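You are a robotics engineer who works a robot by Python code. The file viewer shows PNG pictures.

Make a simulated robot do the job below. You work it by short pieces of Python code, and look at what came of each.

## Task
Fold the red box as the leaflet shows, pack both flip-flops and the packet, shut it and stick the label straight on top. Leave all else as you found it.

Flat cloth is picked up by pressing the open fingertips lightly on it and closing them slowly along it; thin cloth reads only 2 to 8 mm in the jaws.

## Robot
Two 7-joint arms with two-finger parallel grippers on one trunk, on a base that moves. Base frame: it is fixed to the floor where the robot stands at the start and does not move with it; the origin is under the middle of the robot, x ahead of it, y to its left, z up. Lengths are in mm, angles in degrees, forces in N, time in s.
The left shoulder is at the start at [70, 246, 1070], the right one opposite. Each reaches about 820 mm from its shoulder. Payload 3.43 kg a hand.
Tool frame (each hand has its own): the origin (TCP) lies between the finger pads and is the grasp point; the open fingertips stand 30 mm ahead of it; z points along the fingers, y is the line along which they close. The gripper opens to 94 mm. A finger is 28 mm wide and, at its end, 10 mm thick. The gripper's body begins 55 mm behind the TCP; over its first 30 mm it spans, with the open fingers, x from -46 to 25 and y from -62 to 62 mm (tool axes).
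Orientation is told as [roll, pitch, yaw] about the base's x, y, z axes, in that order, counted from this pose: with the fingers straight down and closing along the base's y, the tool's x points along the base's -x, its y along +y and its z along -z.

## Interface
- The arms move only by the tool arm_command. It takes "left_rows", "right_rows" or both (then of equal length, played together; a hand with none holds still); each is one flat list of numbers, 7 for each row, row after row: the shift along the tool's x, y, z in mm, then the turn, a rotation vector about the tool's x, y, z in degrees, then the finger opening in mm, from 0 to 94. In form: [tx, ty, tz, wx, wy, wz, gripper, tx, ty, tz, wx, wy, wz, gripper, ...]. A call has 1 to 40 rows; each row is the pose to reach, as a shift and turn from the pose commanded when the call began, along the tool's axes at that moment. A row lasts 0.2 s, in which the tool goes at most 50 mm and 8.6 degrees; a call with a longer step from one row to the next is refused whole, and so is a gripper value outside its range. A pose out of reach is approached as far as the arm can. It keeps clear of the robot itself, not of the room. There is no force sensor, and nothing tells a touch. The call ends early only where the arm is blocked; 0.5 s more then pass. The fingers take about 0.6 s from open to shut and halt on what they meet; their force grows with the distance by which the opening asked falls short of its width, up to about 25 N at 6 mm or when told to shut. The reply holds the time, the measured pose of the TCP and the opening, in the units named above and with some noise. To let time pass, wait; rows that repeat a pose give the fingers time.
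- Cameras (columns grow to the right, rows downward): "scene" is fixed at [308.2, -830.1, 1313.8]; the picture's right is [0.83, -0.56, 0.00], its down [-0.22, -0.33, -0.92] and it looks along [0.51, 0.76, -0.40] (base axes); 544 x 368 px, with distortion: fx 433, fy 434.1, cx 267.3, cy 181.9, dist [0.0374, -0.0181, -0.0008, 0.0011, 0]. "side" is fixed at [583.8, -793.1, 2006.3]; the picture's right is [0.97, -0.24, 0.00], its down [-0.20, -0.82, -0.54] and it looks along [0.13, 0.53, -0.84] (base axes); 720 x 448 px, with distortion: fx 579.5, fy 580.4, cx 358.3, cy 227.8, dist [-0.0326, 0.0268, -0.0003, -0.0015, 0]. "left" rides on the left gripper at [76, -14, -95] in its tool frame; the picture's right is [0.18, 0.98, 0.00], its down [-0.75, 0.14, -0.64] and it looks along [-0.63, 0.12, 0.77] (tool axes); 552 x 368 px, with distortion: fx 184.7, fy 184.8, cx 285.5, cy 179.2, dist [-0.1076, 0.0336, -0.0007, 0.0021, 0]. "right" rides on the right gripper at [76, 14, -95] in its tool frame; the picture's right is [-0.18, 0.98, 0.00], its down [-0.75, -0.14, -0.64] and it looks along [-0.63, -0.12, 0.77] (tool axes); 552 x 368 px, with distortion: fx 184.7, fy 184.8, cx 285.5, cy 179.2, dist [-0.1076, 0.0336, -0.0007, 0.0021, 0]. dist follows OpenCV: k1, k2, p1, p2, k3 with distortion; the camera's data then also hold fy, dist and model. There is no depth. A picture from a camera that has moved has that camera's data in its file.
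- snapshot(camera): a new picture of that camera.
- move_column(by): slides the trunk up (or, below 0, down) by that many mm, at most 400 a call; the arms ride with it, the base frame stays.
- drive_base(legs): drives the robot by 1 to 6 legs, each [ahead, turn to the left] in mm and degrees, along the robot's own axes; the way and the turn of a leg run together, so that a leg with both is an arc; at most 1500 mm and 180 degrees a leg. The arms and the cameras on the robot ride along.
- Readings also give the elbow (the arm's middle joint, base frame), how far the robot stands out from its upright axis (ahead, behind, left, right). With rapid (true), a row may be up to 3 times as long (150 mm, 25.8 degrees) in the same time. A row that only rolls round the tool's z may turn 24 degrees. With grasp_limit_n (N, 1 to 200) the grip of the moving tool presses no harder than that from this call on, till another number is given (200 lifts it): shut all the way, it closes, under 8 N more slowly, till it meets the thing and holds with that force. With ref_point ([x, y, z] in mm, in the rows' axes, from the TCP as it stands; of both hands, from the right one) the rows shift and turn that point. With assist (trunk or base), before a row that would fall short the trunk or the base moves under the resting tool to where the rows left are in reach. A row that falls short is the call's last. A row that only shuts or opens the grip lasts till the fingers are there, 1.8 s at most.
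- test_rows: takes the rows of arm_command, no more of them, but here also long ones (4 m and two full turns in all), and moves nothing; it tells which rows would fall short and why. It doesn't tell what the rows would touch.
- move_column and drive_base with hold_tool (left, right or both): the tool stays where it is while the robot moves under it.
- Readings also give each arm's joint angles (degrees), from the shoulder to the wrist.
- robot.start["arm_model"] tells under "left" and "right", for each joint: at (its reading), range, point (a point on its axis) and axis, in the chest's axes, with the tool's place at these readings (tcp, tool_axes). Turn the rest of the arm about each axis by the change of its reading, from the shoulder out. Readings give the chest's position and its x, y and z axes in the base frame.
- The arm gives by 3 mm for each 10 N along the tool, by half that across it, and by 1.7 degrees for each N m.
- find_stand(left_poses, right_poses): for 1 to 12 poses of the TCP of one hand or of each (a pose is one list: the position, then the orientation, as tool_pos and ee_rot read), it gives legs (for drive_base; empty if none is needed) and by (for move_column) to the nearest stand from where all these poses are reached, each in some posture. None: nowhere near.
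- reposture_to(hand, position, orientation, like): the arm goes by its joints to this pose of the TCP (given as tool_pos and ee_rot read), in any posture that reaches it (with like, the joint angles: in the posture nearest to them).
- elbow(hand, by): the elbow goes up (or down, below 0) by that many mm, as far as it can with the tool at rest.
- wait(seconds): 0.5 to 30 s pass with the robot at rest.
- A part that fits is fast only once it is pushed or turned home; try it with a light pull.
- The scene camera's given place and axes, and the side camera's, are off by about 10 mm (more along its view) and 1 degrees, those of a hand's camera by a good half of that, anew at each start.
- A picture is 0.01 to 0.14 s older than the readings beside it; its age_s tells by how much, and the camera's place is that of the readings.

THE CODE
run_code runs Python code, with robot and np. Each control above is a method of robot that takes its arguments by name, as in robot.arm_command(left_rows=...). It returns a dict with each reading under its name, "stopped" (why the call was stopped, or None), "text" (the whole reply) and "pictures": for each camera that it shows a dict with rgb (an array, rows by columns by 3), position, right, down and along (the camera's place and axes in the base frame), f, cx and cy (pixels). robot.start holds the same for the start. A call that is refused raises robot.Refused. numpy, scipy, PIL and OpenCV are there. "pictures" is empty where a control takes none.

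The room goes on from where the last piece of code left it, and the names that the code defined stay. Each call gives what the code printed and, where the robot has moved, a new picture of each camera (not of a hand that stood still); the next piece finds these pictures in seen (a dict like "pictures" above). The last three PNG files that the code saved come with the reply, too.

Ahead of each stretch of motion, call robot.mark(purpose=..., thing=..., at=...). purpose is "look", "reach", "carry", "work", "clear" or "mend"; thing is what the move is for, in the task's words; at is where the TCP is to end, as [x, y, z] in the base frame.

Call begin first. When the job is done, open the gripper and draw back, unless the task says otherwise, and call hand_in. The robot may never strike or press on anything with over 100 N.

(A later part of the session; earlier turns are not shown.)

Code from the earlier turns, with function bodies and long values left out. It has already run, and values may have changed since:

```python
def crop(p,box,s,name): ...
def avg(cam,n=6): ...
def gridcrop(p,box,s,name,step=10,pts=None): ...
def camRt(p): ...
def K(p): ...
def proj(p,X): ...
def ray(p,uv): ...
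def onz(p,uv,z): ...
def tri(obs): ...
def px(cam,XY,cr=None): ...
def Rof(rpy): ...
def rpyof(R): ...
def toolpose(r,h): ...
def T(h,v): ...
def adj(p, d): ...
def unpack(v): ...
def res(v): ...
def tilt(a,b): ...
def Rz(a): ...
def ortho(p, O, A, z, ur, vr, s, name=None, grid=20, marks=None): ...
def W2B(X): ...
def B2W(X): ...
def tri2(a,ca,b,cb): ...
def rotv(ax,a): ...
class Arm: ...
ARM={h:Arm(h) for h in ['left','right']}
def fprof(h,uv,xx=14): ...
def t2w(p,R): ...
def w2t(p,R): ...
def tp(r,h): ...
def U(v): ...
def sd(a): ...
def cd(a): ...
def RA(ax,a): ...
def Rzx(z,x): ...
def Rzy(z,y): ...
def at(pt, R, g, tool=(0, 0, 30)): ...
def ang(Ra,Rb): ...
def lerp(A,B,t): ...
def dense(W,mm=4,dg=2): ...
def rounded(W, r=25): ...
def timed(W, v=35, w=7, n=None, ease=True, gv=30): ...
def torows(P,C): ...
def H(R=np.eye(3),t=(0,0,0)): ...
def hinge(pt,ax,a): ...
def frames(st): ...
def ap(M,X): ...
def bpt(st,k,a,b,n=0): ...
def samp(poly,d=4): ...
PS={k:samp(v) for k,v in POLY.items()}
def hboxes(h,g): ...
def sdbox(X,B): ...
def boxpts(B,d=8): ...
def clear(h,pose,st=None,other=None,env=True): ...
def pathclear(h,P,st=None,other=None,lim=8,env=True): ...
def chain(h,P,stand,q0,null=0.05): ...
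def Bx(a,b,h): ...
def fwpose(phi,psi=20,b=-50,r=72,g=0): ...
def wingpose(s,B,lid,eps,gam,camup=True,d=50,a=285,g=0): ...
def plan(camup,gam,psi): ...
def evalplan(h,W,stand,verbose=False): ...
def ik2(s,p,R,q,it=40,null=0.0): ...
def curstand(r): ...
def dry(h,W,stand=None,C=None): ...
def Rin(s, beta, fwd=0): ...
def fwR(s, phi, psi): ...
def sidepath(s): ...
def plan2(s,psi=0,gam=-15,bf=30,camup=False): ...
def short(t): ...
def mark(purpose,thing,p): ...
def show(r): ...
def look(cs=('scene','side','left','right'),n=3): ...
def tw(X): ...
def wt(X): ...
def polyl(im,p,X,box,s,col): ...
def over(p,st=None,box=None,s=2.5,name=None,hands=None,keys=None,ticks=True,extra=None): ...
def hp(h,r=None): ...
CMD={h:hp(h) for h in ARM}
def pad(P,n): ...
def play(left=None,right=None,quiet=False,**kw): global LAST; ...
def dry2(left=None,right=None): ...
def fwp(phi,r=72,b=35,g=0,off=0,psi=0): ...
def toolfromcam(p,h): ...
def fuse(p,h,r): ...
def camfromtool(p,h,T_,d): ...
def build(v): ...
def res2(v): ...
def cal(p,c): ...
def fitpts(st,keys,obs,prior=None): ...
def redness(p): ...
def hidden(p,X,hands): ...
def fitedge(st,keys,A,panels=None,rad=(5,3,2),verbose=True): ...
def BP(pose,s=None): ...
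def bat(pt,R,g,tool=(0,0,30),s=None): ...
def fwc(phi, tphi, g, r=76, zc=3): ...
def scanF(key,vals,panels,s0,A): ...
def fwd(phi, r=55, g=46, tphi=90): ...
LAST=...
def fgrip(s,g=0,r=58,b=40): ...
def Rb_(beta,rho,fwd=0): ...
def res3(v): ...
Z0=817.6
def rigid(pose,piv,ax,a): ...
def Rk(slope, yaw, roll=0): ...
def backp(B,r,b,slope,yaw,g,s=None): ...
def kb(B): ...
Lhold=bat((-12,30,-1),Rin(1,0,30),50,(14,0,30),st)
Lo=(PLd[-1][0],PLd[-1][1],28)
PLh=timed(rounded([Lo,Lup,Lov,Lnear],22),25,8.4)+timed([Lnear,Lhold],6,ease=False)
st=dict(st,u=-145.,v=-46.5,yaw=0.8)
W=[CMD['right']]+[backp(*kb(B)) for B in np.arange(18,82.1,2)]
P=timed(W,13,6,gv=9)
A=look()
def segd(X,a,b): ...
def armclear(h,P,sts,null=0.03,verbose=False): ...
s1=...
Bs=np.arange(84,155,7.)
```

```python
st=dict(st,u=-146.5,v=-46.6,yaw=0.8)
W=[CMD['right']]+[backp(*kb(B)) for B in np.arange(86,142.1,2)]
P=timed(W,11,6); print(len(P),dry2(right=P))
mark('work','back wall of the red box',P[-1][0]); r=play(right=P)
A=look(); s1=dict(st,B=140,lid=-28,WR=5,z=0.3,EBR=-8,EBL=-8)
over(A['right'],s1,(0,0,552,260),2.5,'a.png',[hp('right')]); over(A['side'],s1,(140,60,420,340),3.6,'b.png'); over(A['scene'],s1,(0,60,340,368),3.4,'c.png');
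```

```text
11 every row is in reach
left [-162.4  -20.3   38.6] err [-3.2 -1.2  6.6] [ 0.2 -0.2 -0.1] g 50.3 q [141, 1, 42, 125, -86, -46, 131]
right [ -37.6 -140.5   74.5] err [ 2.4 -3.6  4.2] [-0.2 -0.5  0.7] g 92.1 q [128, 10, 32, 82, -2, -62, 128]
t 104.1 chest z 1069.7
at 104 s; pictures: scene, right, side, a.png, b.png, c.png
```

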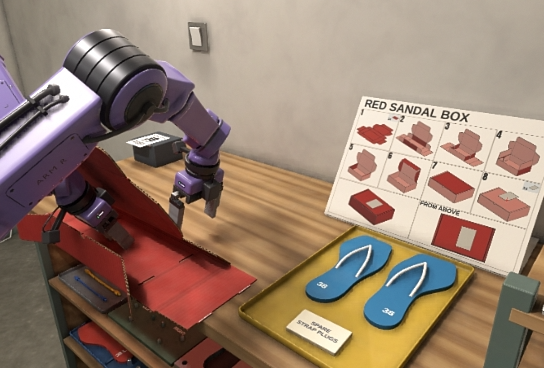

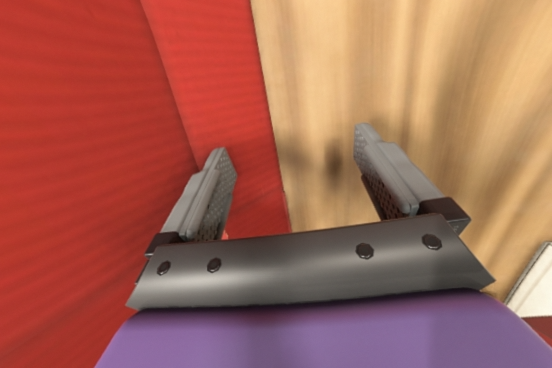

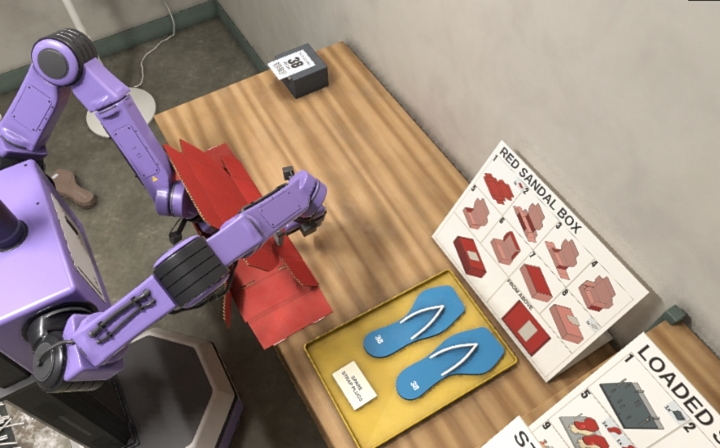

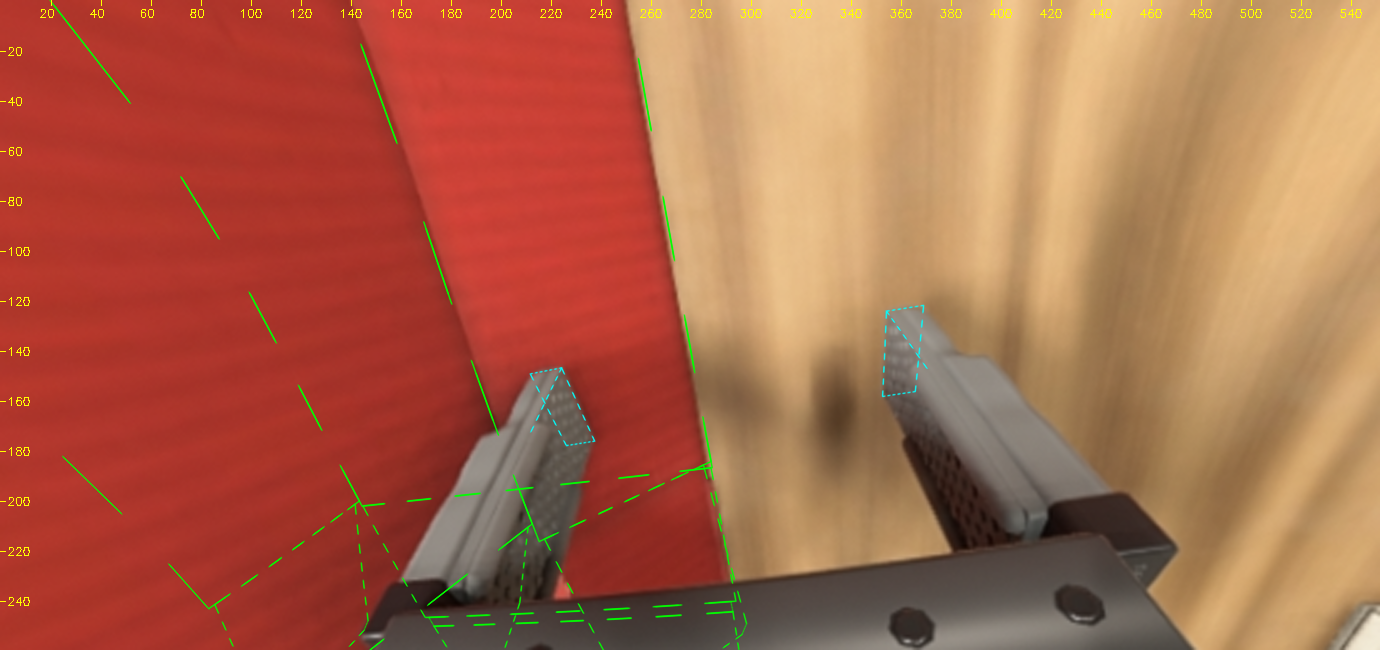

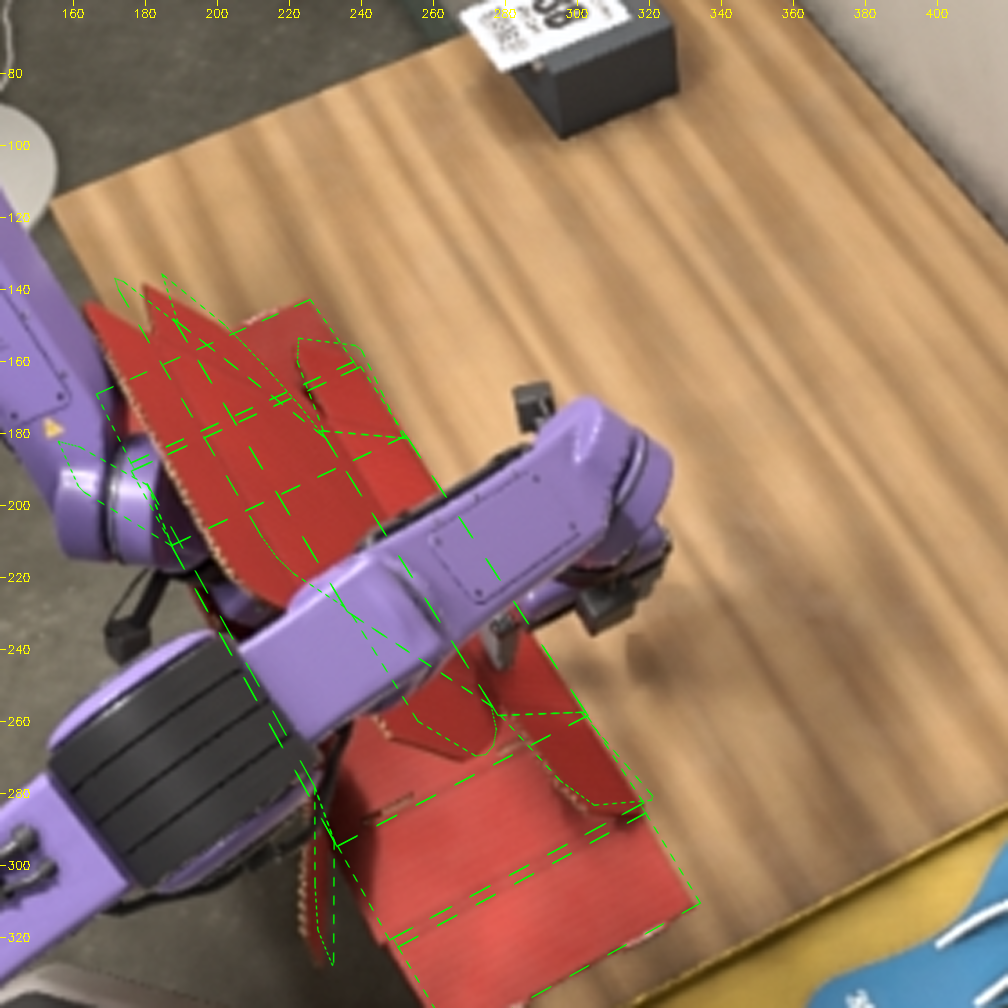

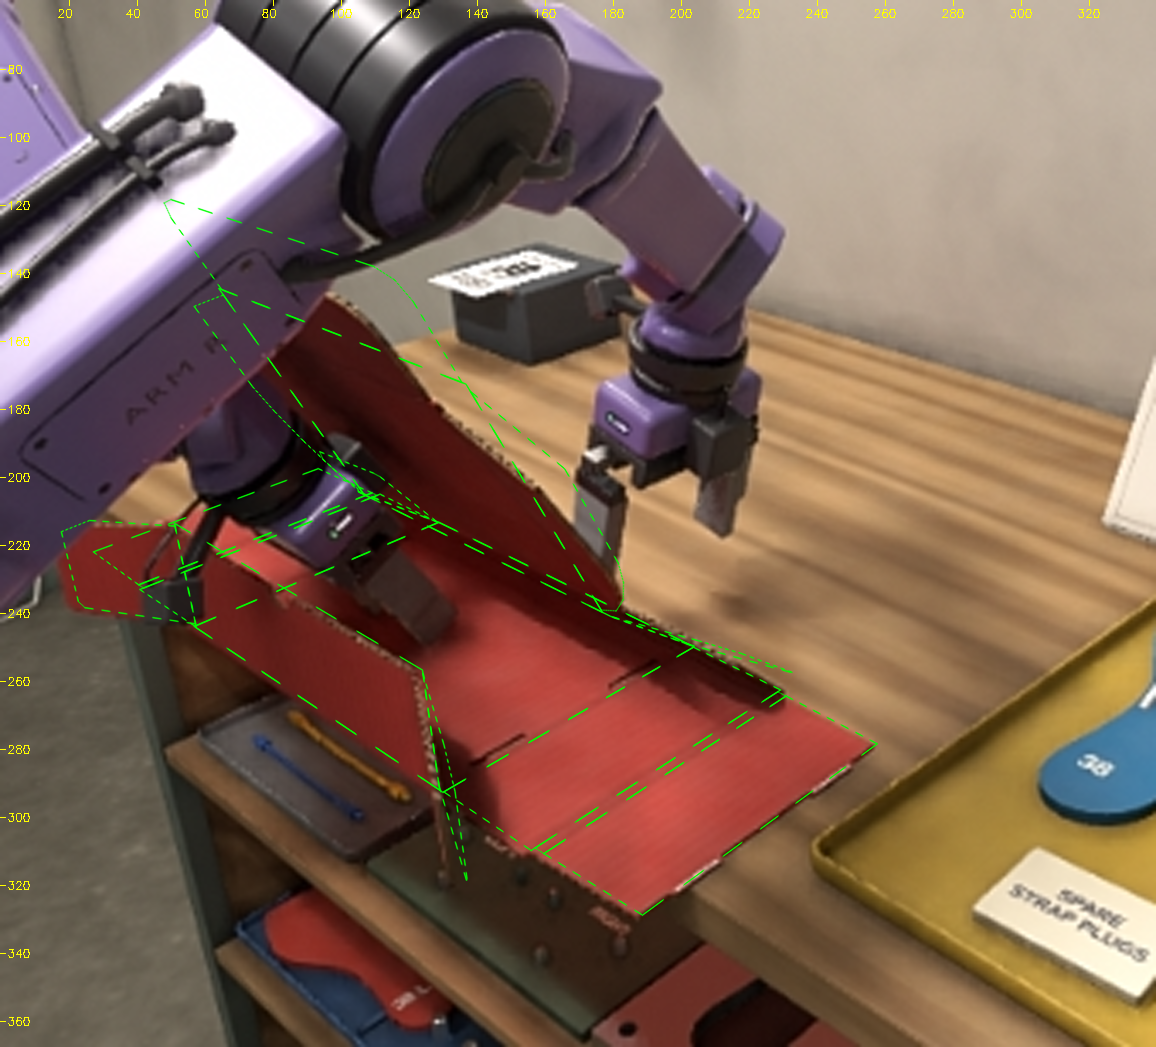

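```python
s1=fitedge(dict(st,u=-148,B=139,lid=-21,WR=5,z=0.3),['u','v','yaw'],A,['IL','IR','SL','SR','F'])
st=dict(st,u=-147.5)
W=[CMD['right']]+[backp(*kb(B)) for B in np.arange(144,154.1,2)]+[backp(157,*kb(154)[1:])]
P=timed(W,4,3); mark('work','back wall of the red box',P[-1][0]); r=play(right=P)
r=robot.wait(seconds=5); LAST=r; print(np.round(tp(r,'right')[0]-CMD['right'][0],1))
A=look(); s1=dict(st,B=154,lid=-42,WR=5,z=0.3,EBR=-20,EBL=-20)
over(A['right'],s1,(0,0,552,260),2.5,'a.png',[hp('right')]); over(A['side'],s1,(140,120,380,360),4.2,'b.png'); over(A['scene'],s1,(20,120,280,340),4.5,'c.png');
```

```text
edge {'u': (-148.1, 0.3), 'v': (-46.7, 0.4), 'yaw': (0.5, 0.1)} n [100, 131, 2, 10] med 0.5
left [-162.8  -20.1   38.6] err [-3.7 -1.   6.6] [ 0.1 -0.2 -0.2] g 50.3 q [141, 1, 42, 125, -86, -46, 131]
right [ -47.5 -136.9   67.9] err [ 3.7 -3.4  8.5] [-0.6 -0.2  0.7] g 91.4 q [131, 7, 30, 85, -4, -59, 130]
t 105.7 chest z 1069.7
[ 2.5 -4.3  7.8]
at 111 s; pictures: scene, right, side, a.png, b.png, c.png
```

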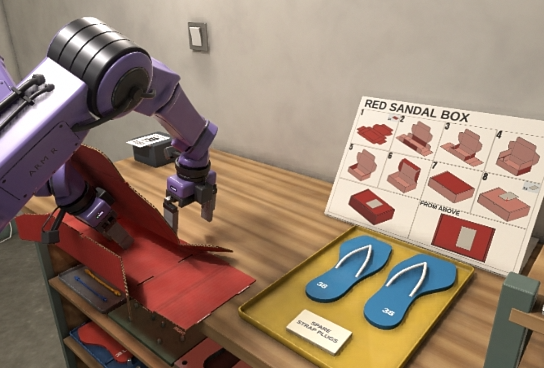

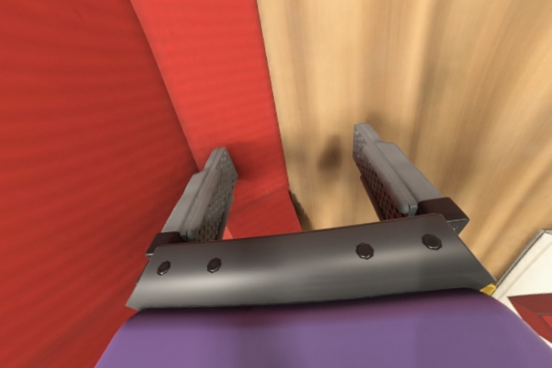

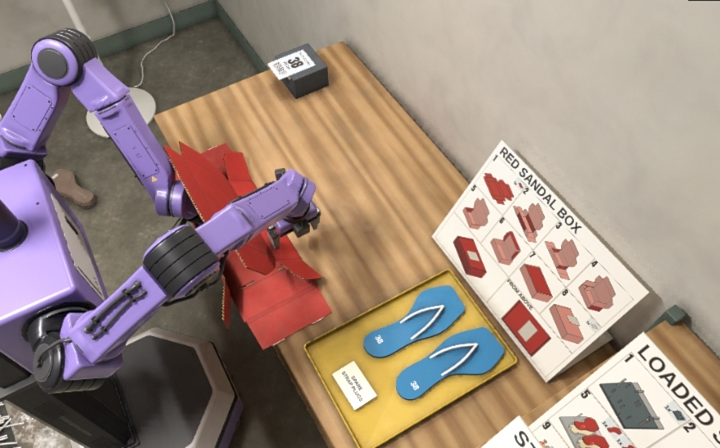

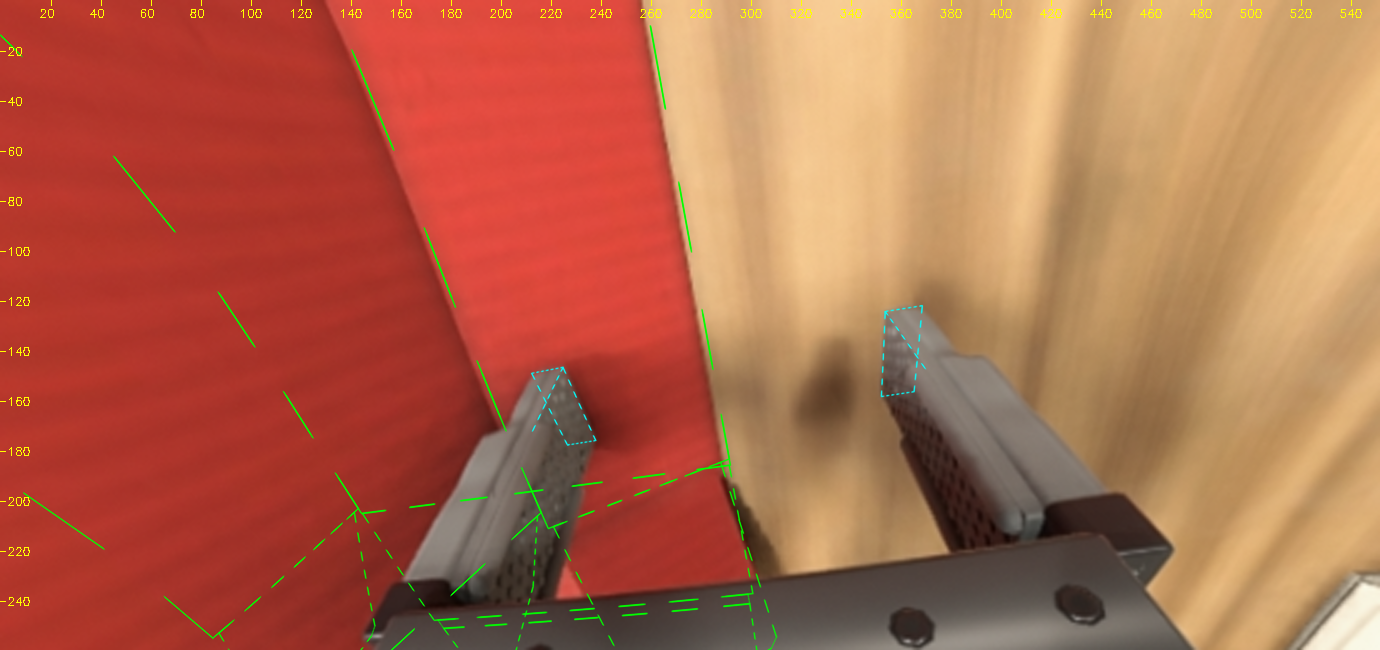

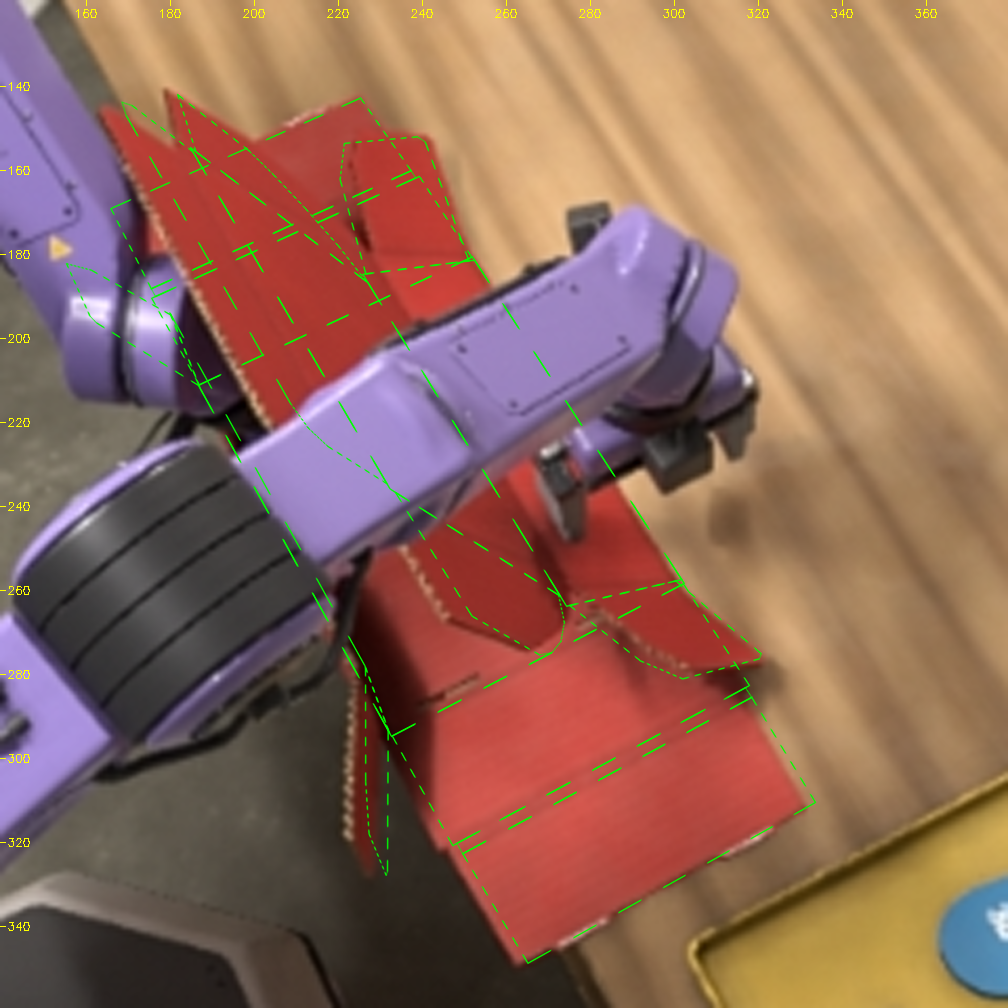

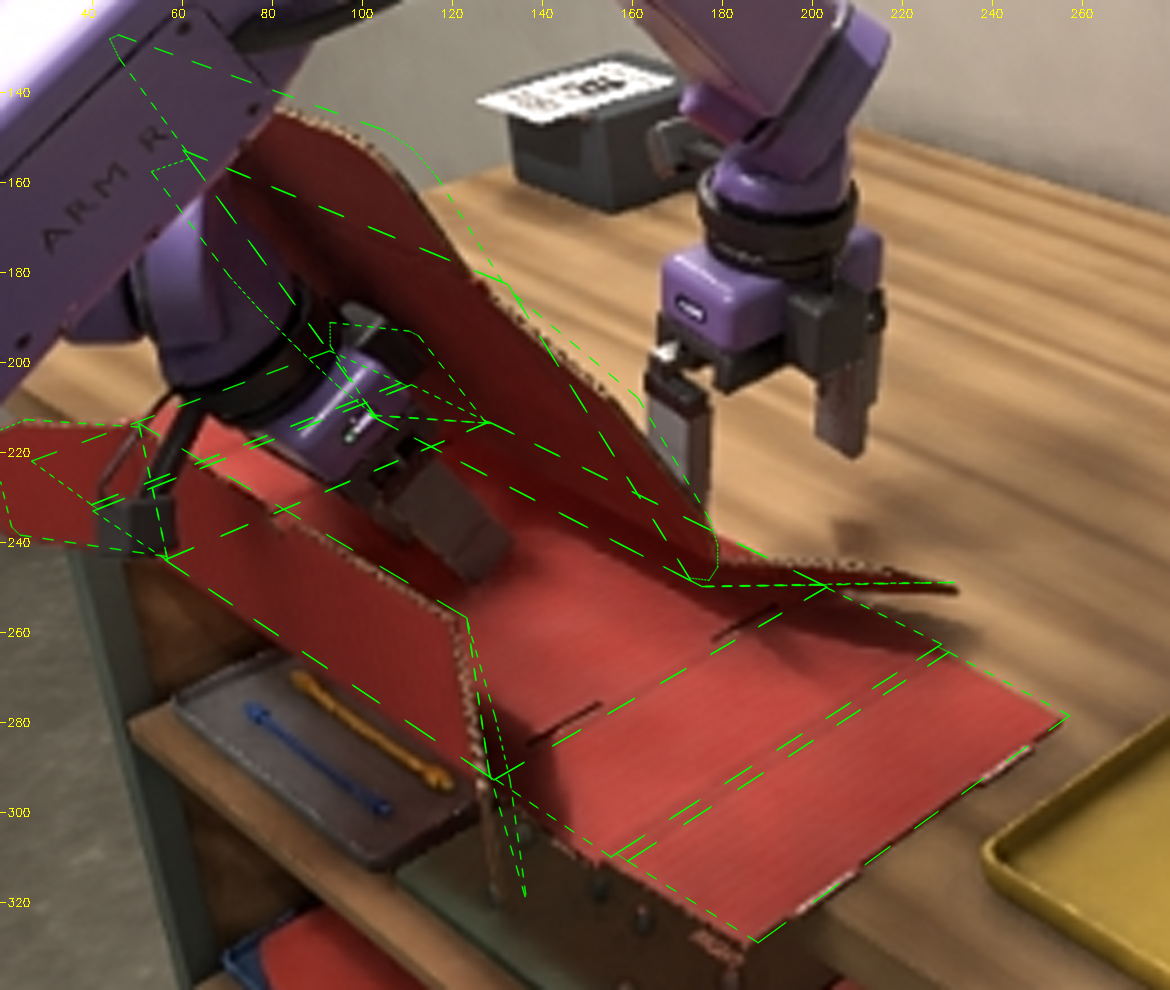

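```python
st=dict(st,u=-148.3,yaw=0.5)
P=[backp(158.5,*kb(154)[1:]),backp(160,*kb(154)[1:])]; r=play(right=P)
for i in range(3):
    r=robot.wait(seconds=6); LAST=r; print(r['time_s'],np.round(tp(r,'right')[0]-CMD['right'][0],1),r['right_joint angles'])
A=look(); s1=fitedge(dict(st,B=151,lid=-36,WR=5,z=0.3,EBR=-28,EBL=-28),['B','lid','EBR','EBL'],A,['EBL','EBR','WL','WR','T'])
over(A['right'],s1,(0,0,552,260),2.5,'a.png',[hp('right')]); over(A['side'],s1,(140,120,380,360),4.2,'b.png'); over(A['scene'],s1,(20,120,280,340),4.5,'c.png');
```

```text
left [-163.2  -19.2   39. ] err [-4.  -0.2  7. ] [ 0.  -0.7 -0.2] g 50.3 q [142, 1, 42, 125, -87, -46, 132]
right [ -52.3 -136.4   66.5] err [ 1.8 -2.4  9.8] [-0.6 -0.2  0.9] g 90.9 q [131, 7, 29, 86, -4, -58, 130]
t 111.6 chest z 1068.8
117.7 [ 2.5 -3.6  9.1] [131.0, 7.2, 29.3, 86.2, -4.4, -57.8, 130.6]
123.7 [ 2.1 -3.5  9. ] [131.0, 7.2, 29.3, 86.3, -4.3, -57.8, 130.6]
129.7 [ 2.6 -3.4  9.4] [131.0, 7.2, 29.3, 86.3, -4.3, -57.8, 130.6]
edge {'B': (157.7, 0.6), 'lid': (-44.8, 0.8), 'EBR': (-24.6, 0.6), 'EBL': (-37.4, 1.9)} n [75, 111, 0, 8] med 0.47
at 130 s; pictures: scene, right, side, a.png, b.png, c.png
```

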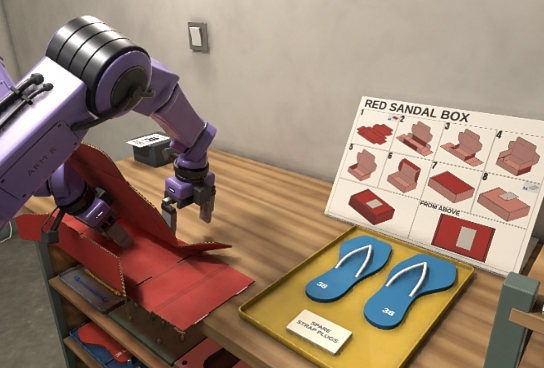

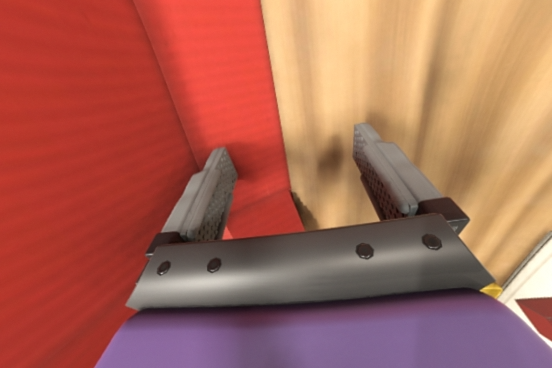

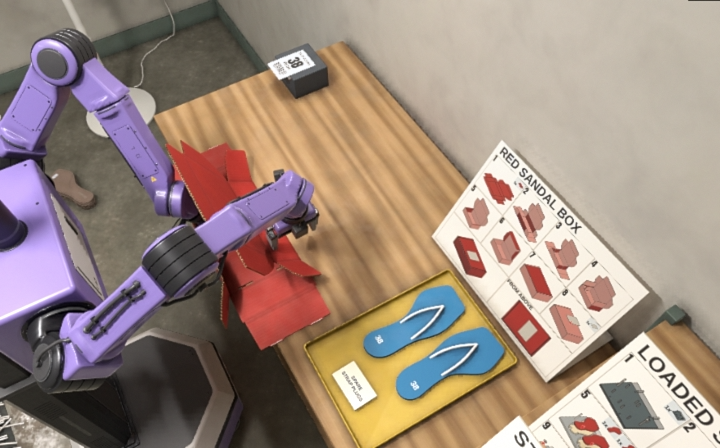

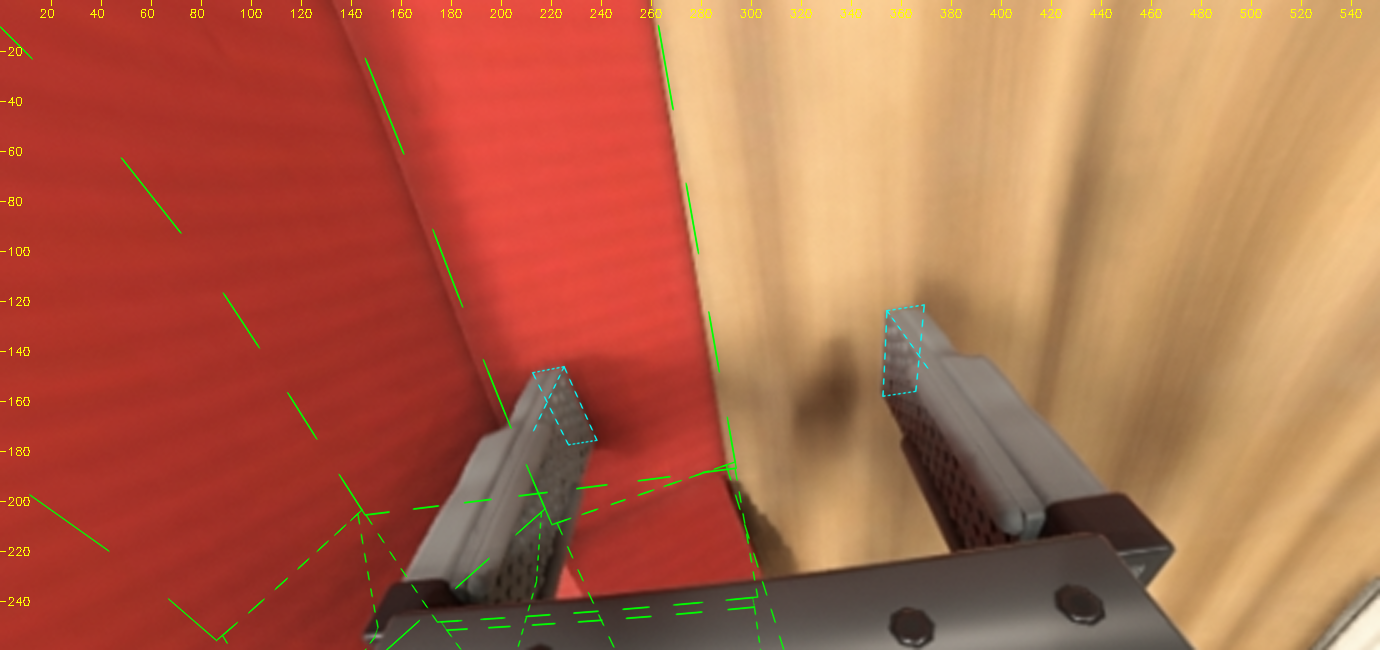

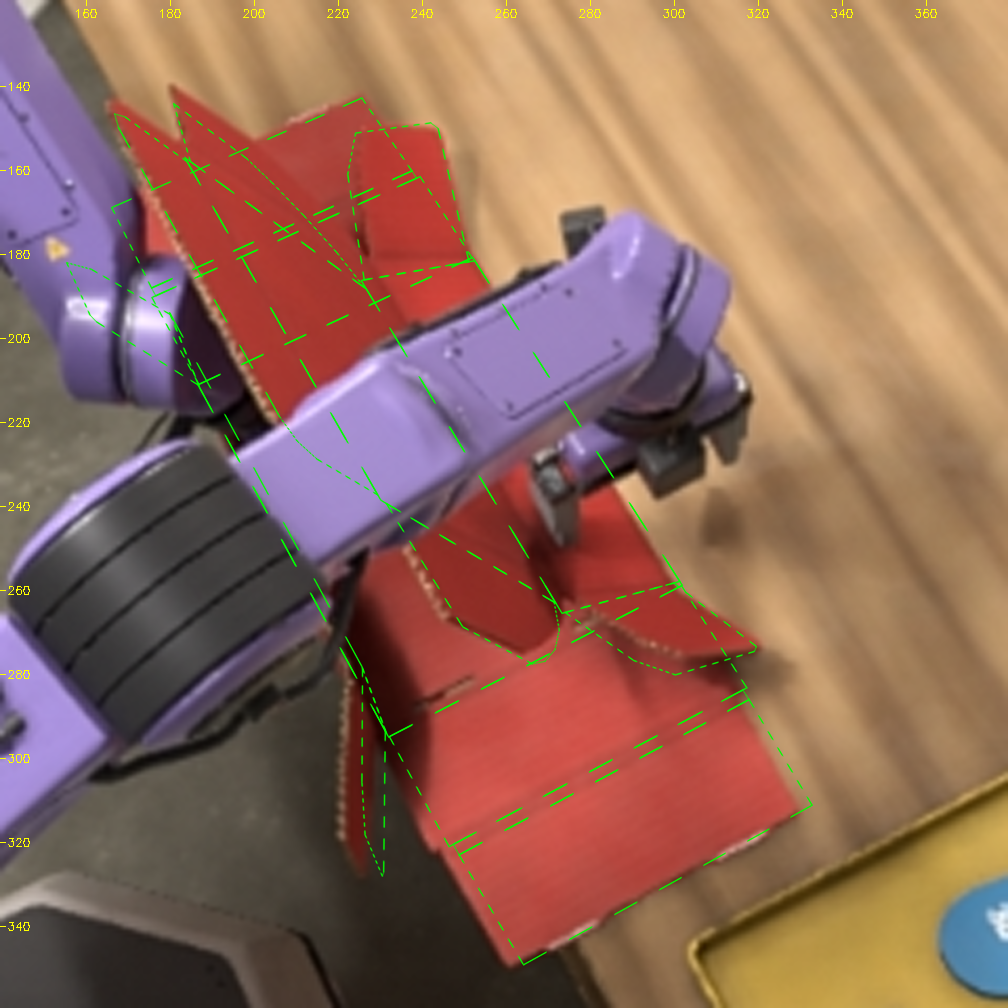

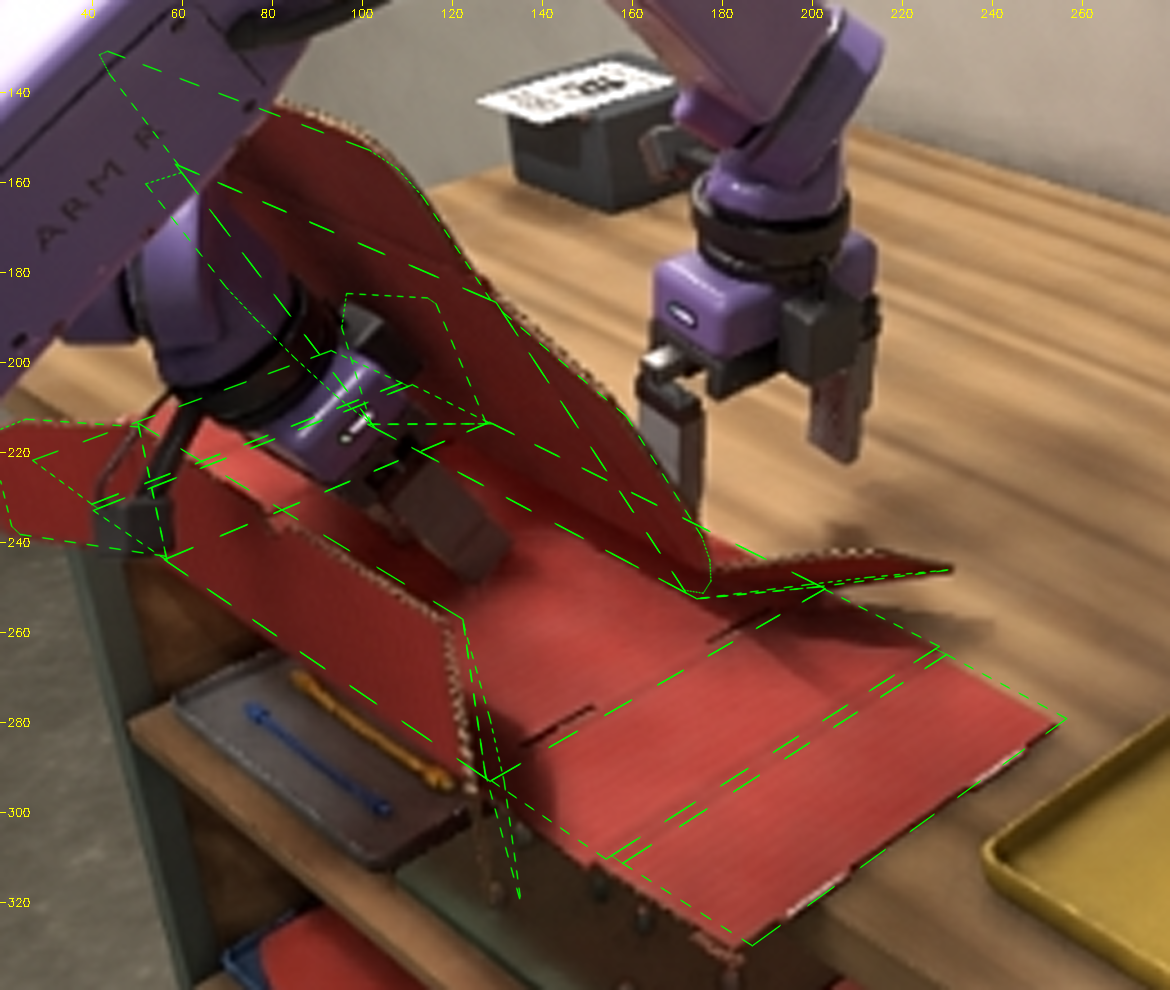

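```python
s1=fitedge(dict(st,u=-151.5,B=149,lid=-33,WR=5,z=0.3,EBR=-26,EBL=-30),['u','v','yaw'],A,['IL','IR','SL','SR'])
s1=fitedge(s1,['B','lid','EBR','EBL'],A,['EBL','EBR','WL','WR','T'])
r=robot.wait(seconds=15); LAST=r
st=dict(st,u=s1['u'],yaw=s1['yaw'])
# ease off: up and back along the arc, ending behind the right rear ear
W=[CMD['right']]+[backp(*kb(B)) for B in np.arange(150,95,-2.)]
E0=bat((128,-150,48),Rk(45,10),94,(0,-57,30)); 
W+=[E0]
P=timed(rounded(W,10),12,7); print(len(P),dry2(right=P)); pathclear('right',P[-3:],dict(st,B=86,lid=-18,EBR=-12),lim=12)
```

```text
edge {'u': (-149.9, 0.6), 'v': (-45.5, 0.5), 'yaw': (-0.3, 0.1)} n [80, 107, 0, 4] med 0.68
edge {'B': (152.5, 0.6), 'lid': (-39.1, 0.8), 'EBR': (-27.5, 0.5), 'EBL': (-29.7, 1.3)} n [92, 130, 8, 8] med 0.41
14 every row is in reach
right 3 clear: body/WR 11.1@0
at 145 s; pictures: scene, side
```

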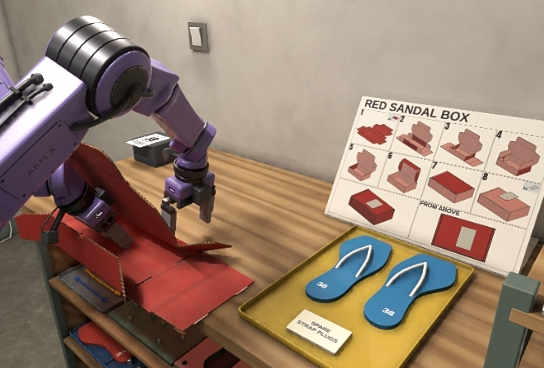

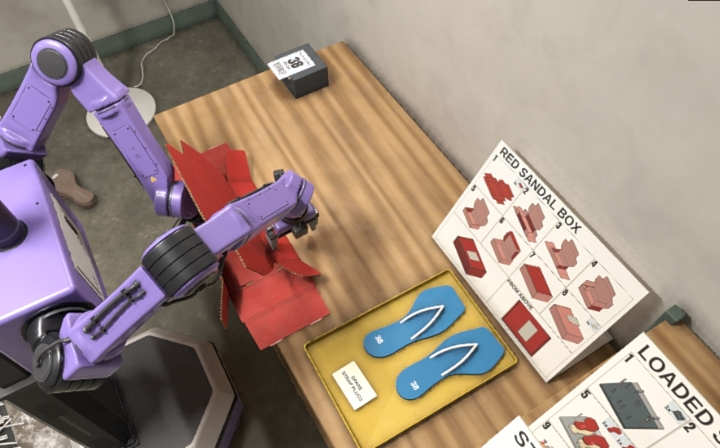

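```python
def kb2(B):
    k=kb(B); k[4]+=float(np.interp(B,[95,125,140],[6,8,0])); return k
W=[CMD['right']]+[backp(*kb2(B)) for B in np.arange(150,97,-2.)]+[bat((126,-140,50),Rk(45,12),94,(0,-57,30))]
P=timed(rounded(W,10),12,7); print(dry2(right=P))
mark('clear','back wall of the red box',P[-1][0]); r=play(right=P)
A=look(); s1=dict(st,B=90,lid=-18,WR=5,z=0.3,EBR=-11,EBL=-12)
over(A['right'],s1,(0,0,552,260),2.5,'a.png',[hp('right')]); over(A['side'],s1,(140,60,420,350),3.5,'b.png'); over(A['scene'],s1,(0,60,340,368),3.4,'c.png');
```

```text
every row is in reach
left [-163.7  -20.2   38.4] err [-4.5 -1.1  6.4] [-0.1 -0.  -0.2] g 50.6 q [141, 1, 42, 125, -86, -46, 131]
right [  36.3 -200.2   61.1] err [-0.9 -0.1 -1.3] [-0.2 -0.1 -0.1] g 94.3 q [98, 16, 45, 37, 27, -100, 116]
t 148.7 chest z 1068.7
at 149 s; pictures: scene, right, side, a.png, b.png, c.png
```

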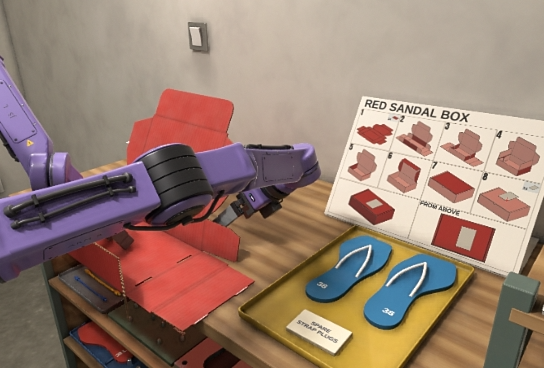

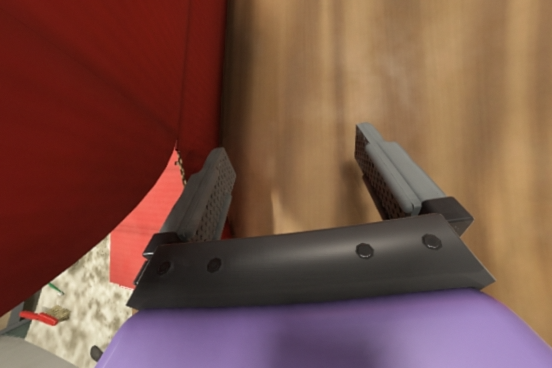

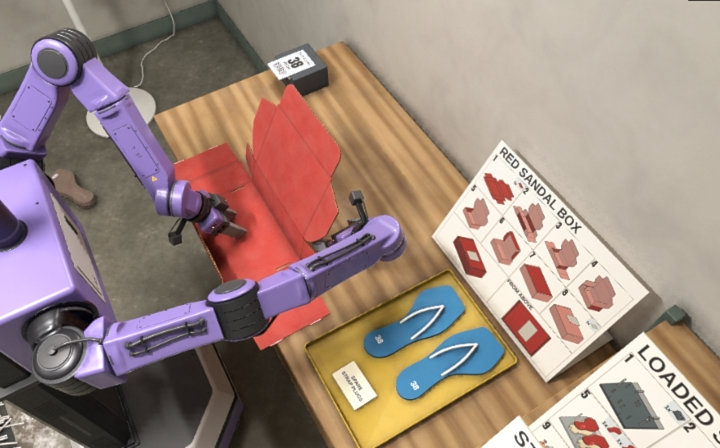

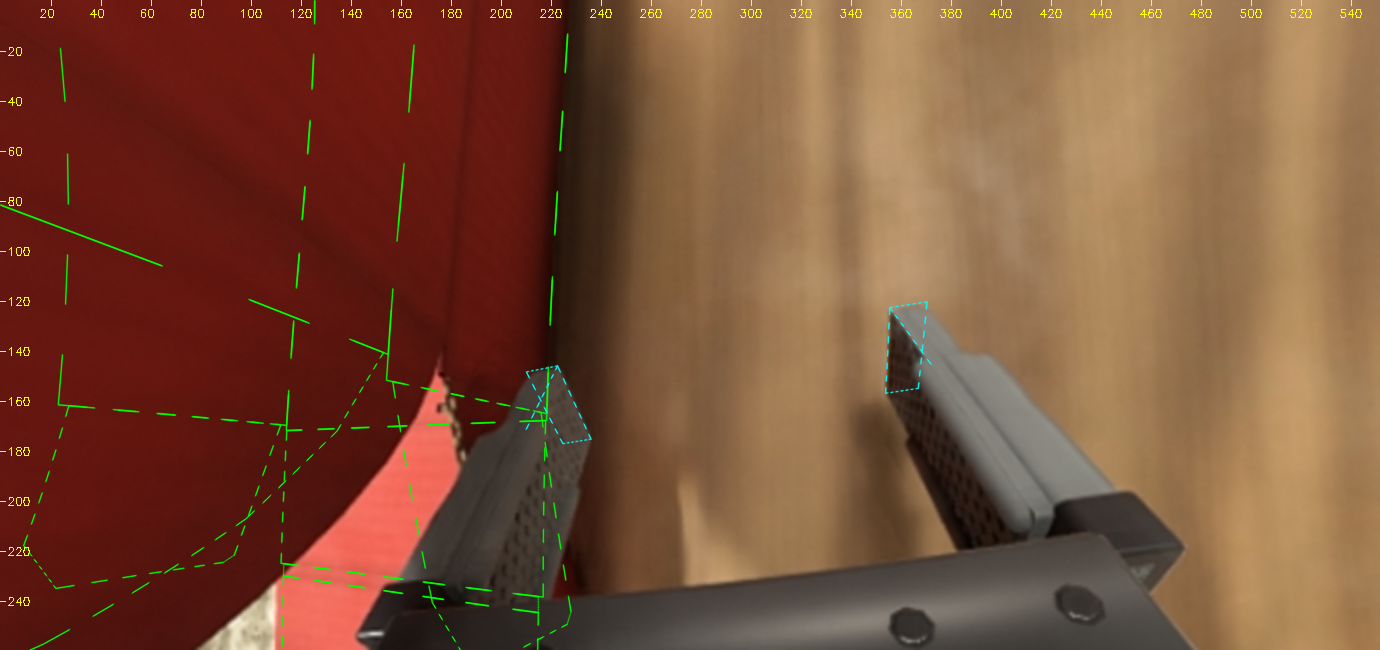

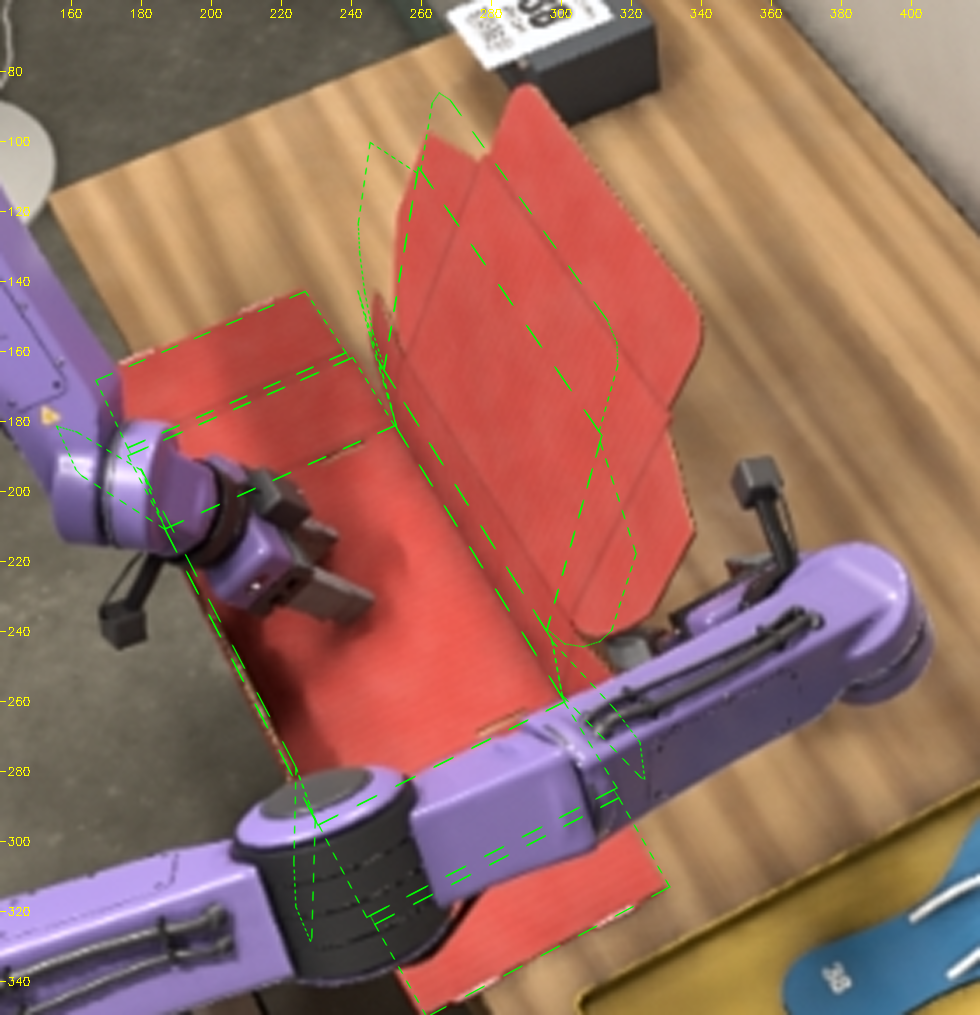

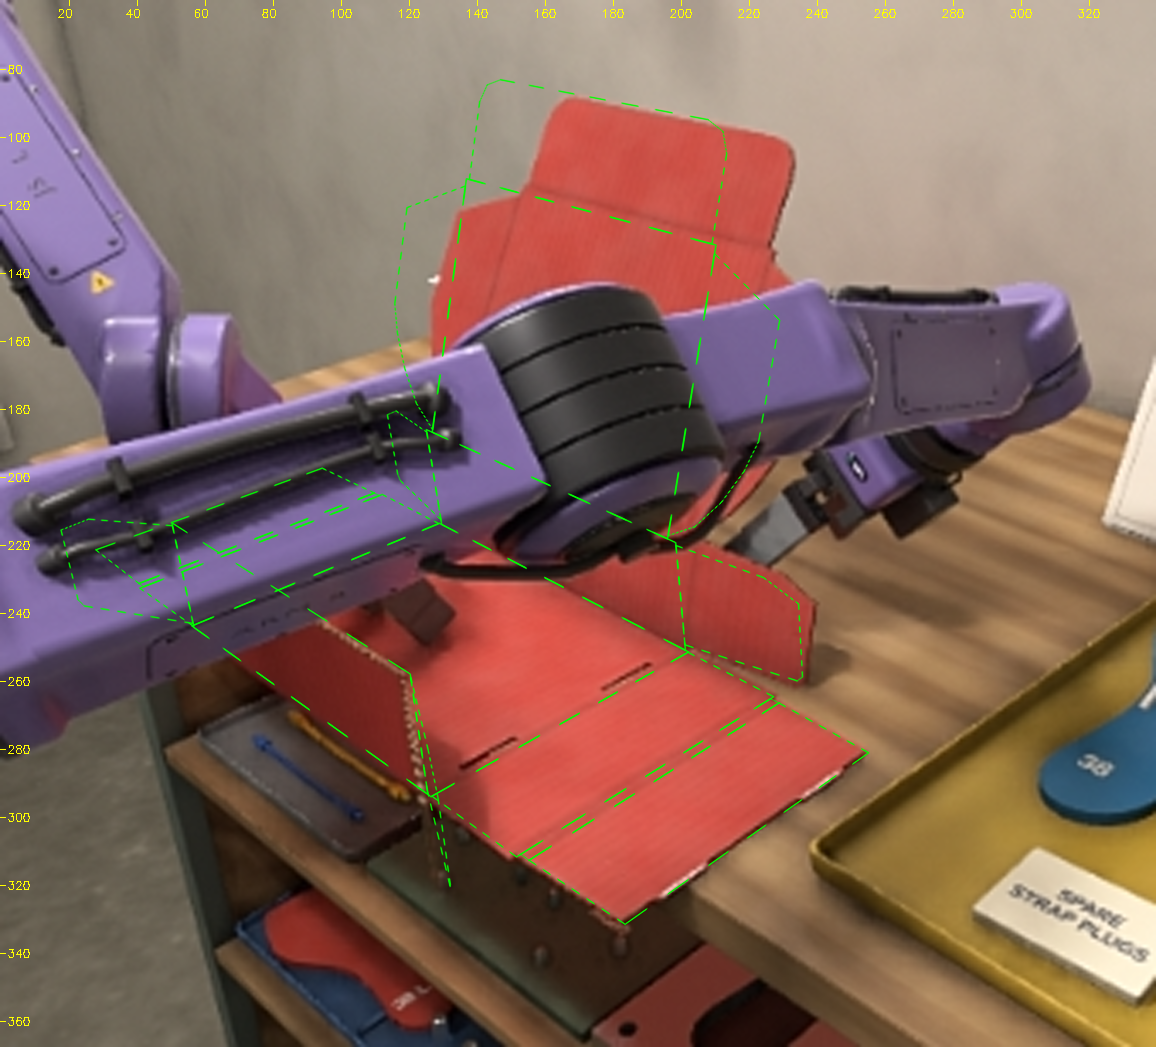

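```python
cs=(140,60,3.5); cc=(0,60,3.4); cr=(0,0,2.5)
s1=fitpts(dict(st,B=82,lid=-22,WR=5,z=0.3,EBR=-11,EBL=-12),['B','lid','EBR'],[(A['right'],'B',(167,-128),px(0,(441,360),cr)),(A['scene'],'EBR',(149,-222),px(0,(816,605),cc)),(A['scene'],'EBR',(96,-221),px(0,(803,684),cc)),(A['scene'],'lid',(347,124),px(0,(527,187),cc)),(A['scene'],'lid',(347,-124),px(0,(774,248),cc)),(A['side'],'lid',(347,124),px(0,(482,160),cs)),(A['side'],'lid',(347,-124),px(0,(670,410),cs))])
s1=fitedge(s1,['u','v','yaw','B','lid','EBR','EBL','WR','WL','T','F','EFR'],A)
over(A['right'],s1,(0,0,552,260),2.5,'a.png',[hp('right')]); over(A['side'],s1,(140,60,420,350),3.5,'b.png'); over(A['scene'],s1,(80,170,280,350),5.5,'c.png');
pathclear('right',[hp('right')],s1,lim=30)
```

```text
fit {'B': 75.8, 'lid': -13.4, 'EBR': -11.8} rms 0.8
edge {'u': (-151.1, 0.4), 'v': (-46.3, 0.3), 'yaw': (-0.6, 0.1), 'B': (78.6, 0.6), 'lid': (-17.3, 0.8), 'EBR': (-14.8, 0.9), 'EBL': (-12.1, 0.6), 'WR': (5.7, 0.5), 'WL': (-1.2, 0.7), 'T': (-0.5, 0.9), 'F': (88.5, 0.5), 'EFR': (-27.8, 1.0)} n [266, 271, 3, 7] med 0.41
right 1 clear: body/WR 8.7@0, fin-/EBR 11.5@0, fin-/WR 14.6@0, wrist/WR 17.2@0, tip-/EBR 18.7@0, tip+/table 22.0@0, tip-/B 22.7@0, tip-/WR 23.5@0, fin-/B 24.7@0, tip-/lid 25.7@0, fin-/lid 27.4@0, cam/WR 28.6@0, body/EBR 28.8@0
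at 149 s; pictures: a.png, b.png, c.png
```

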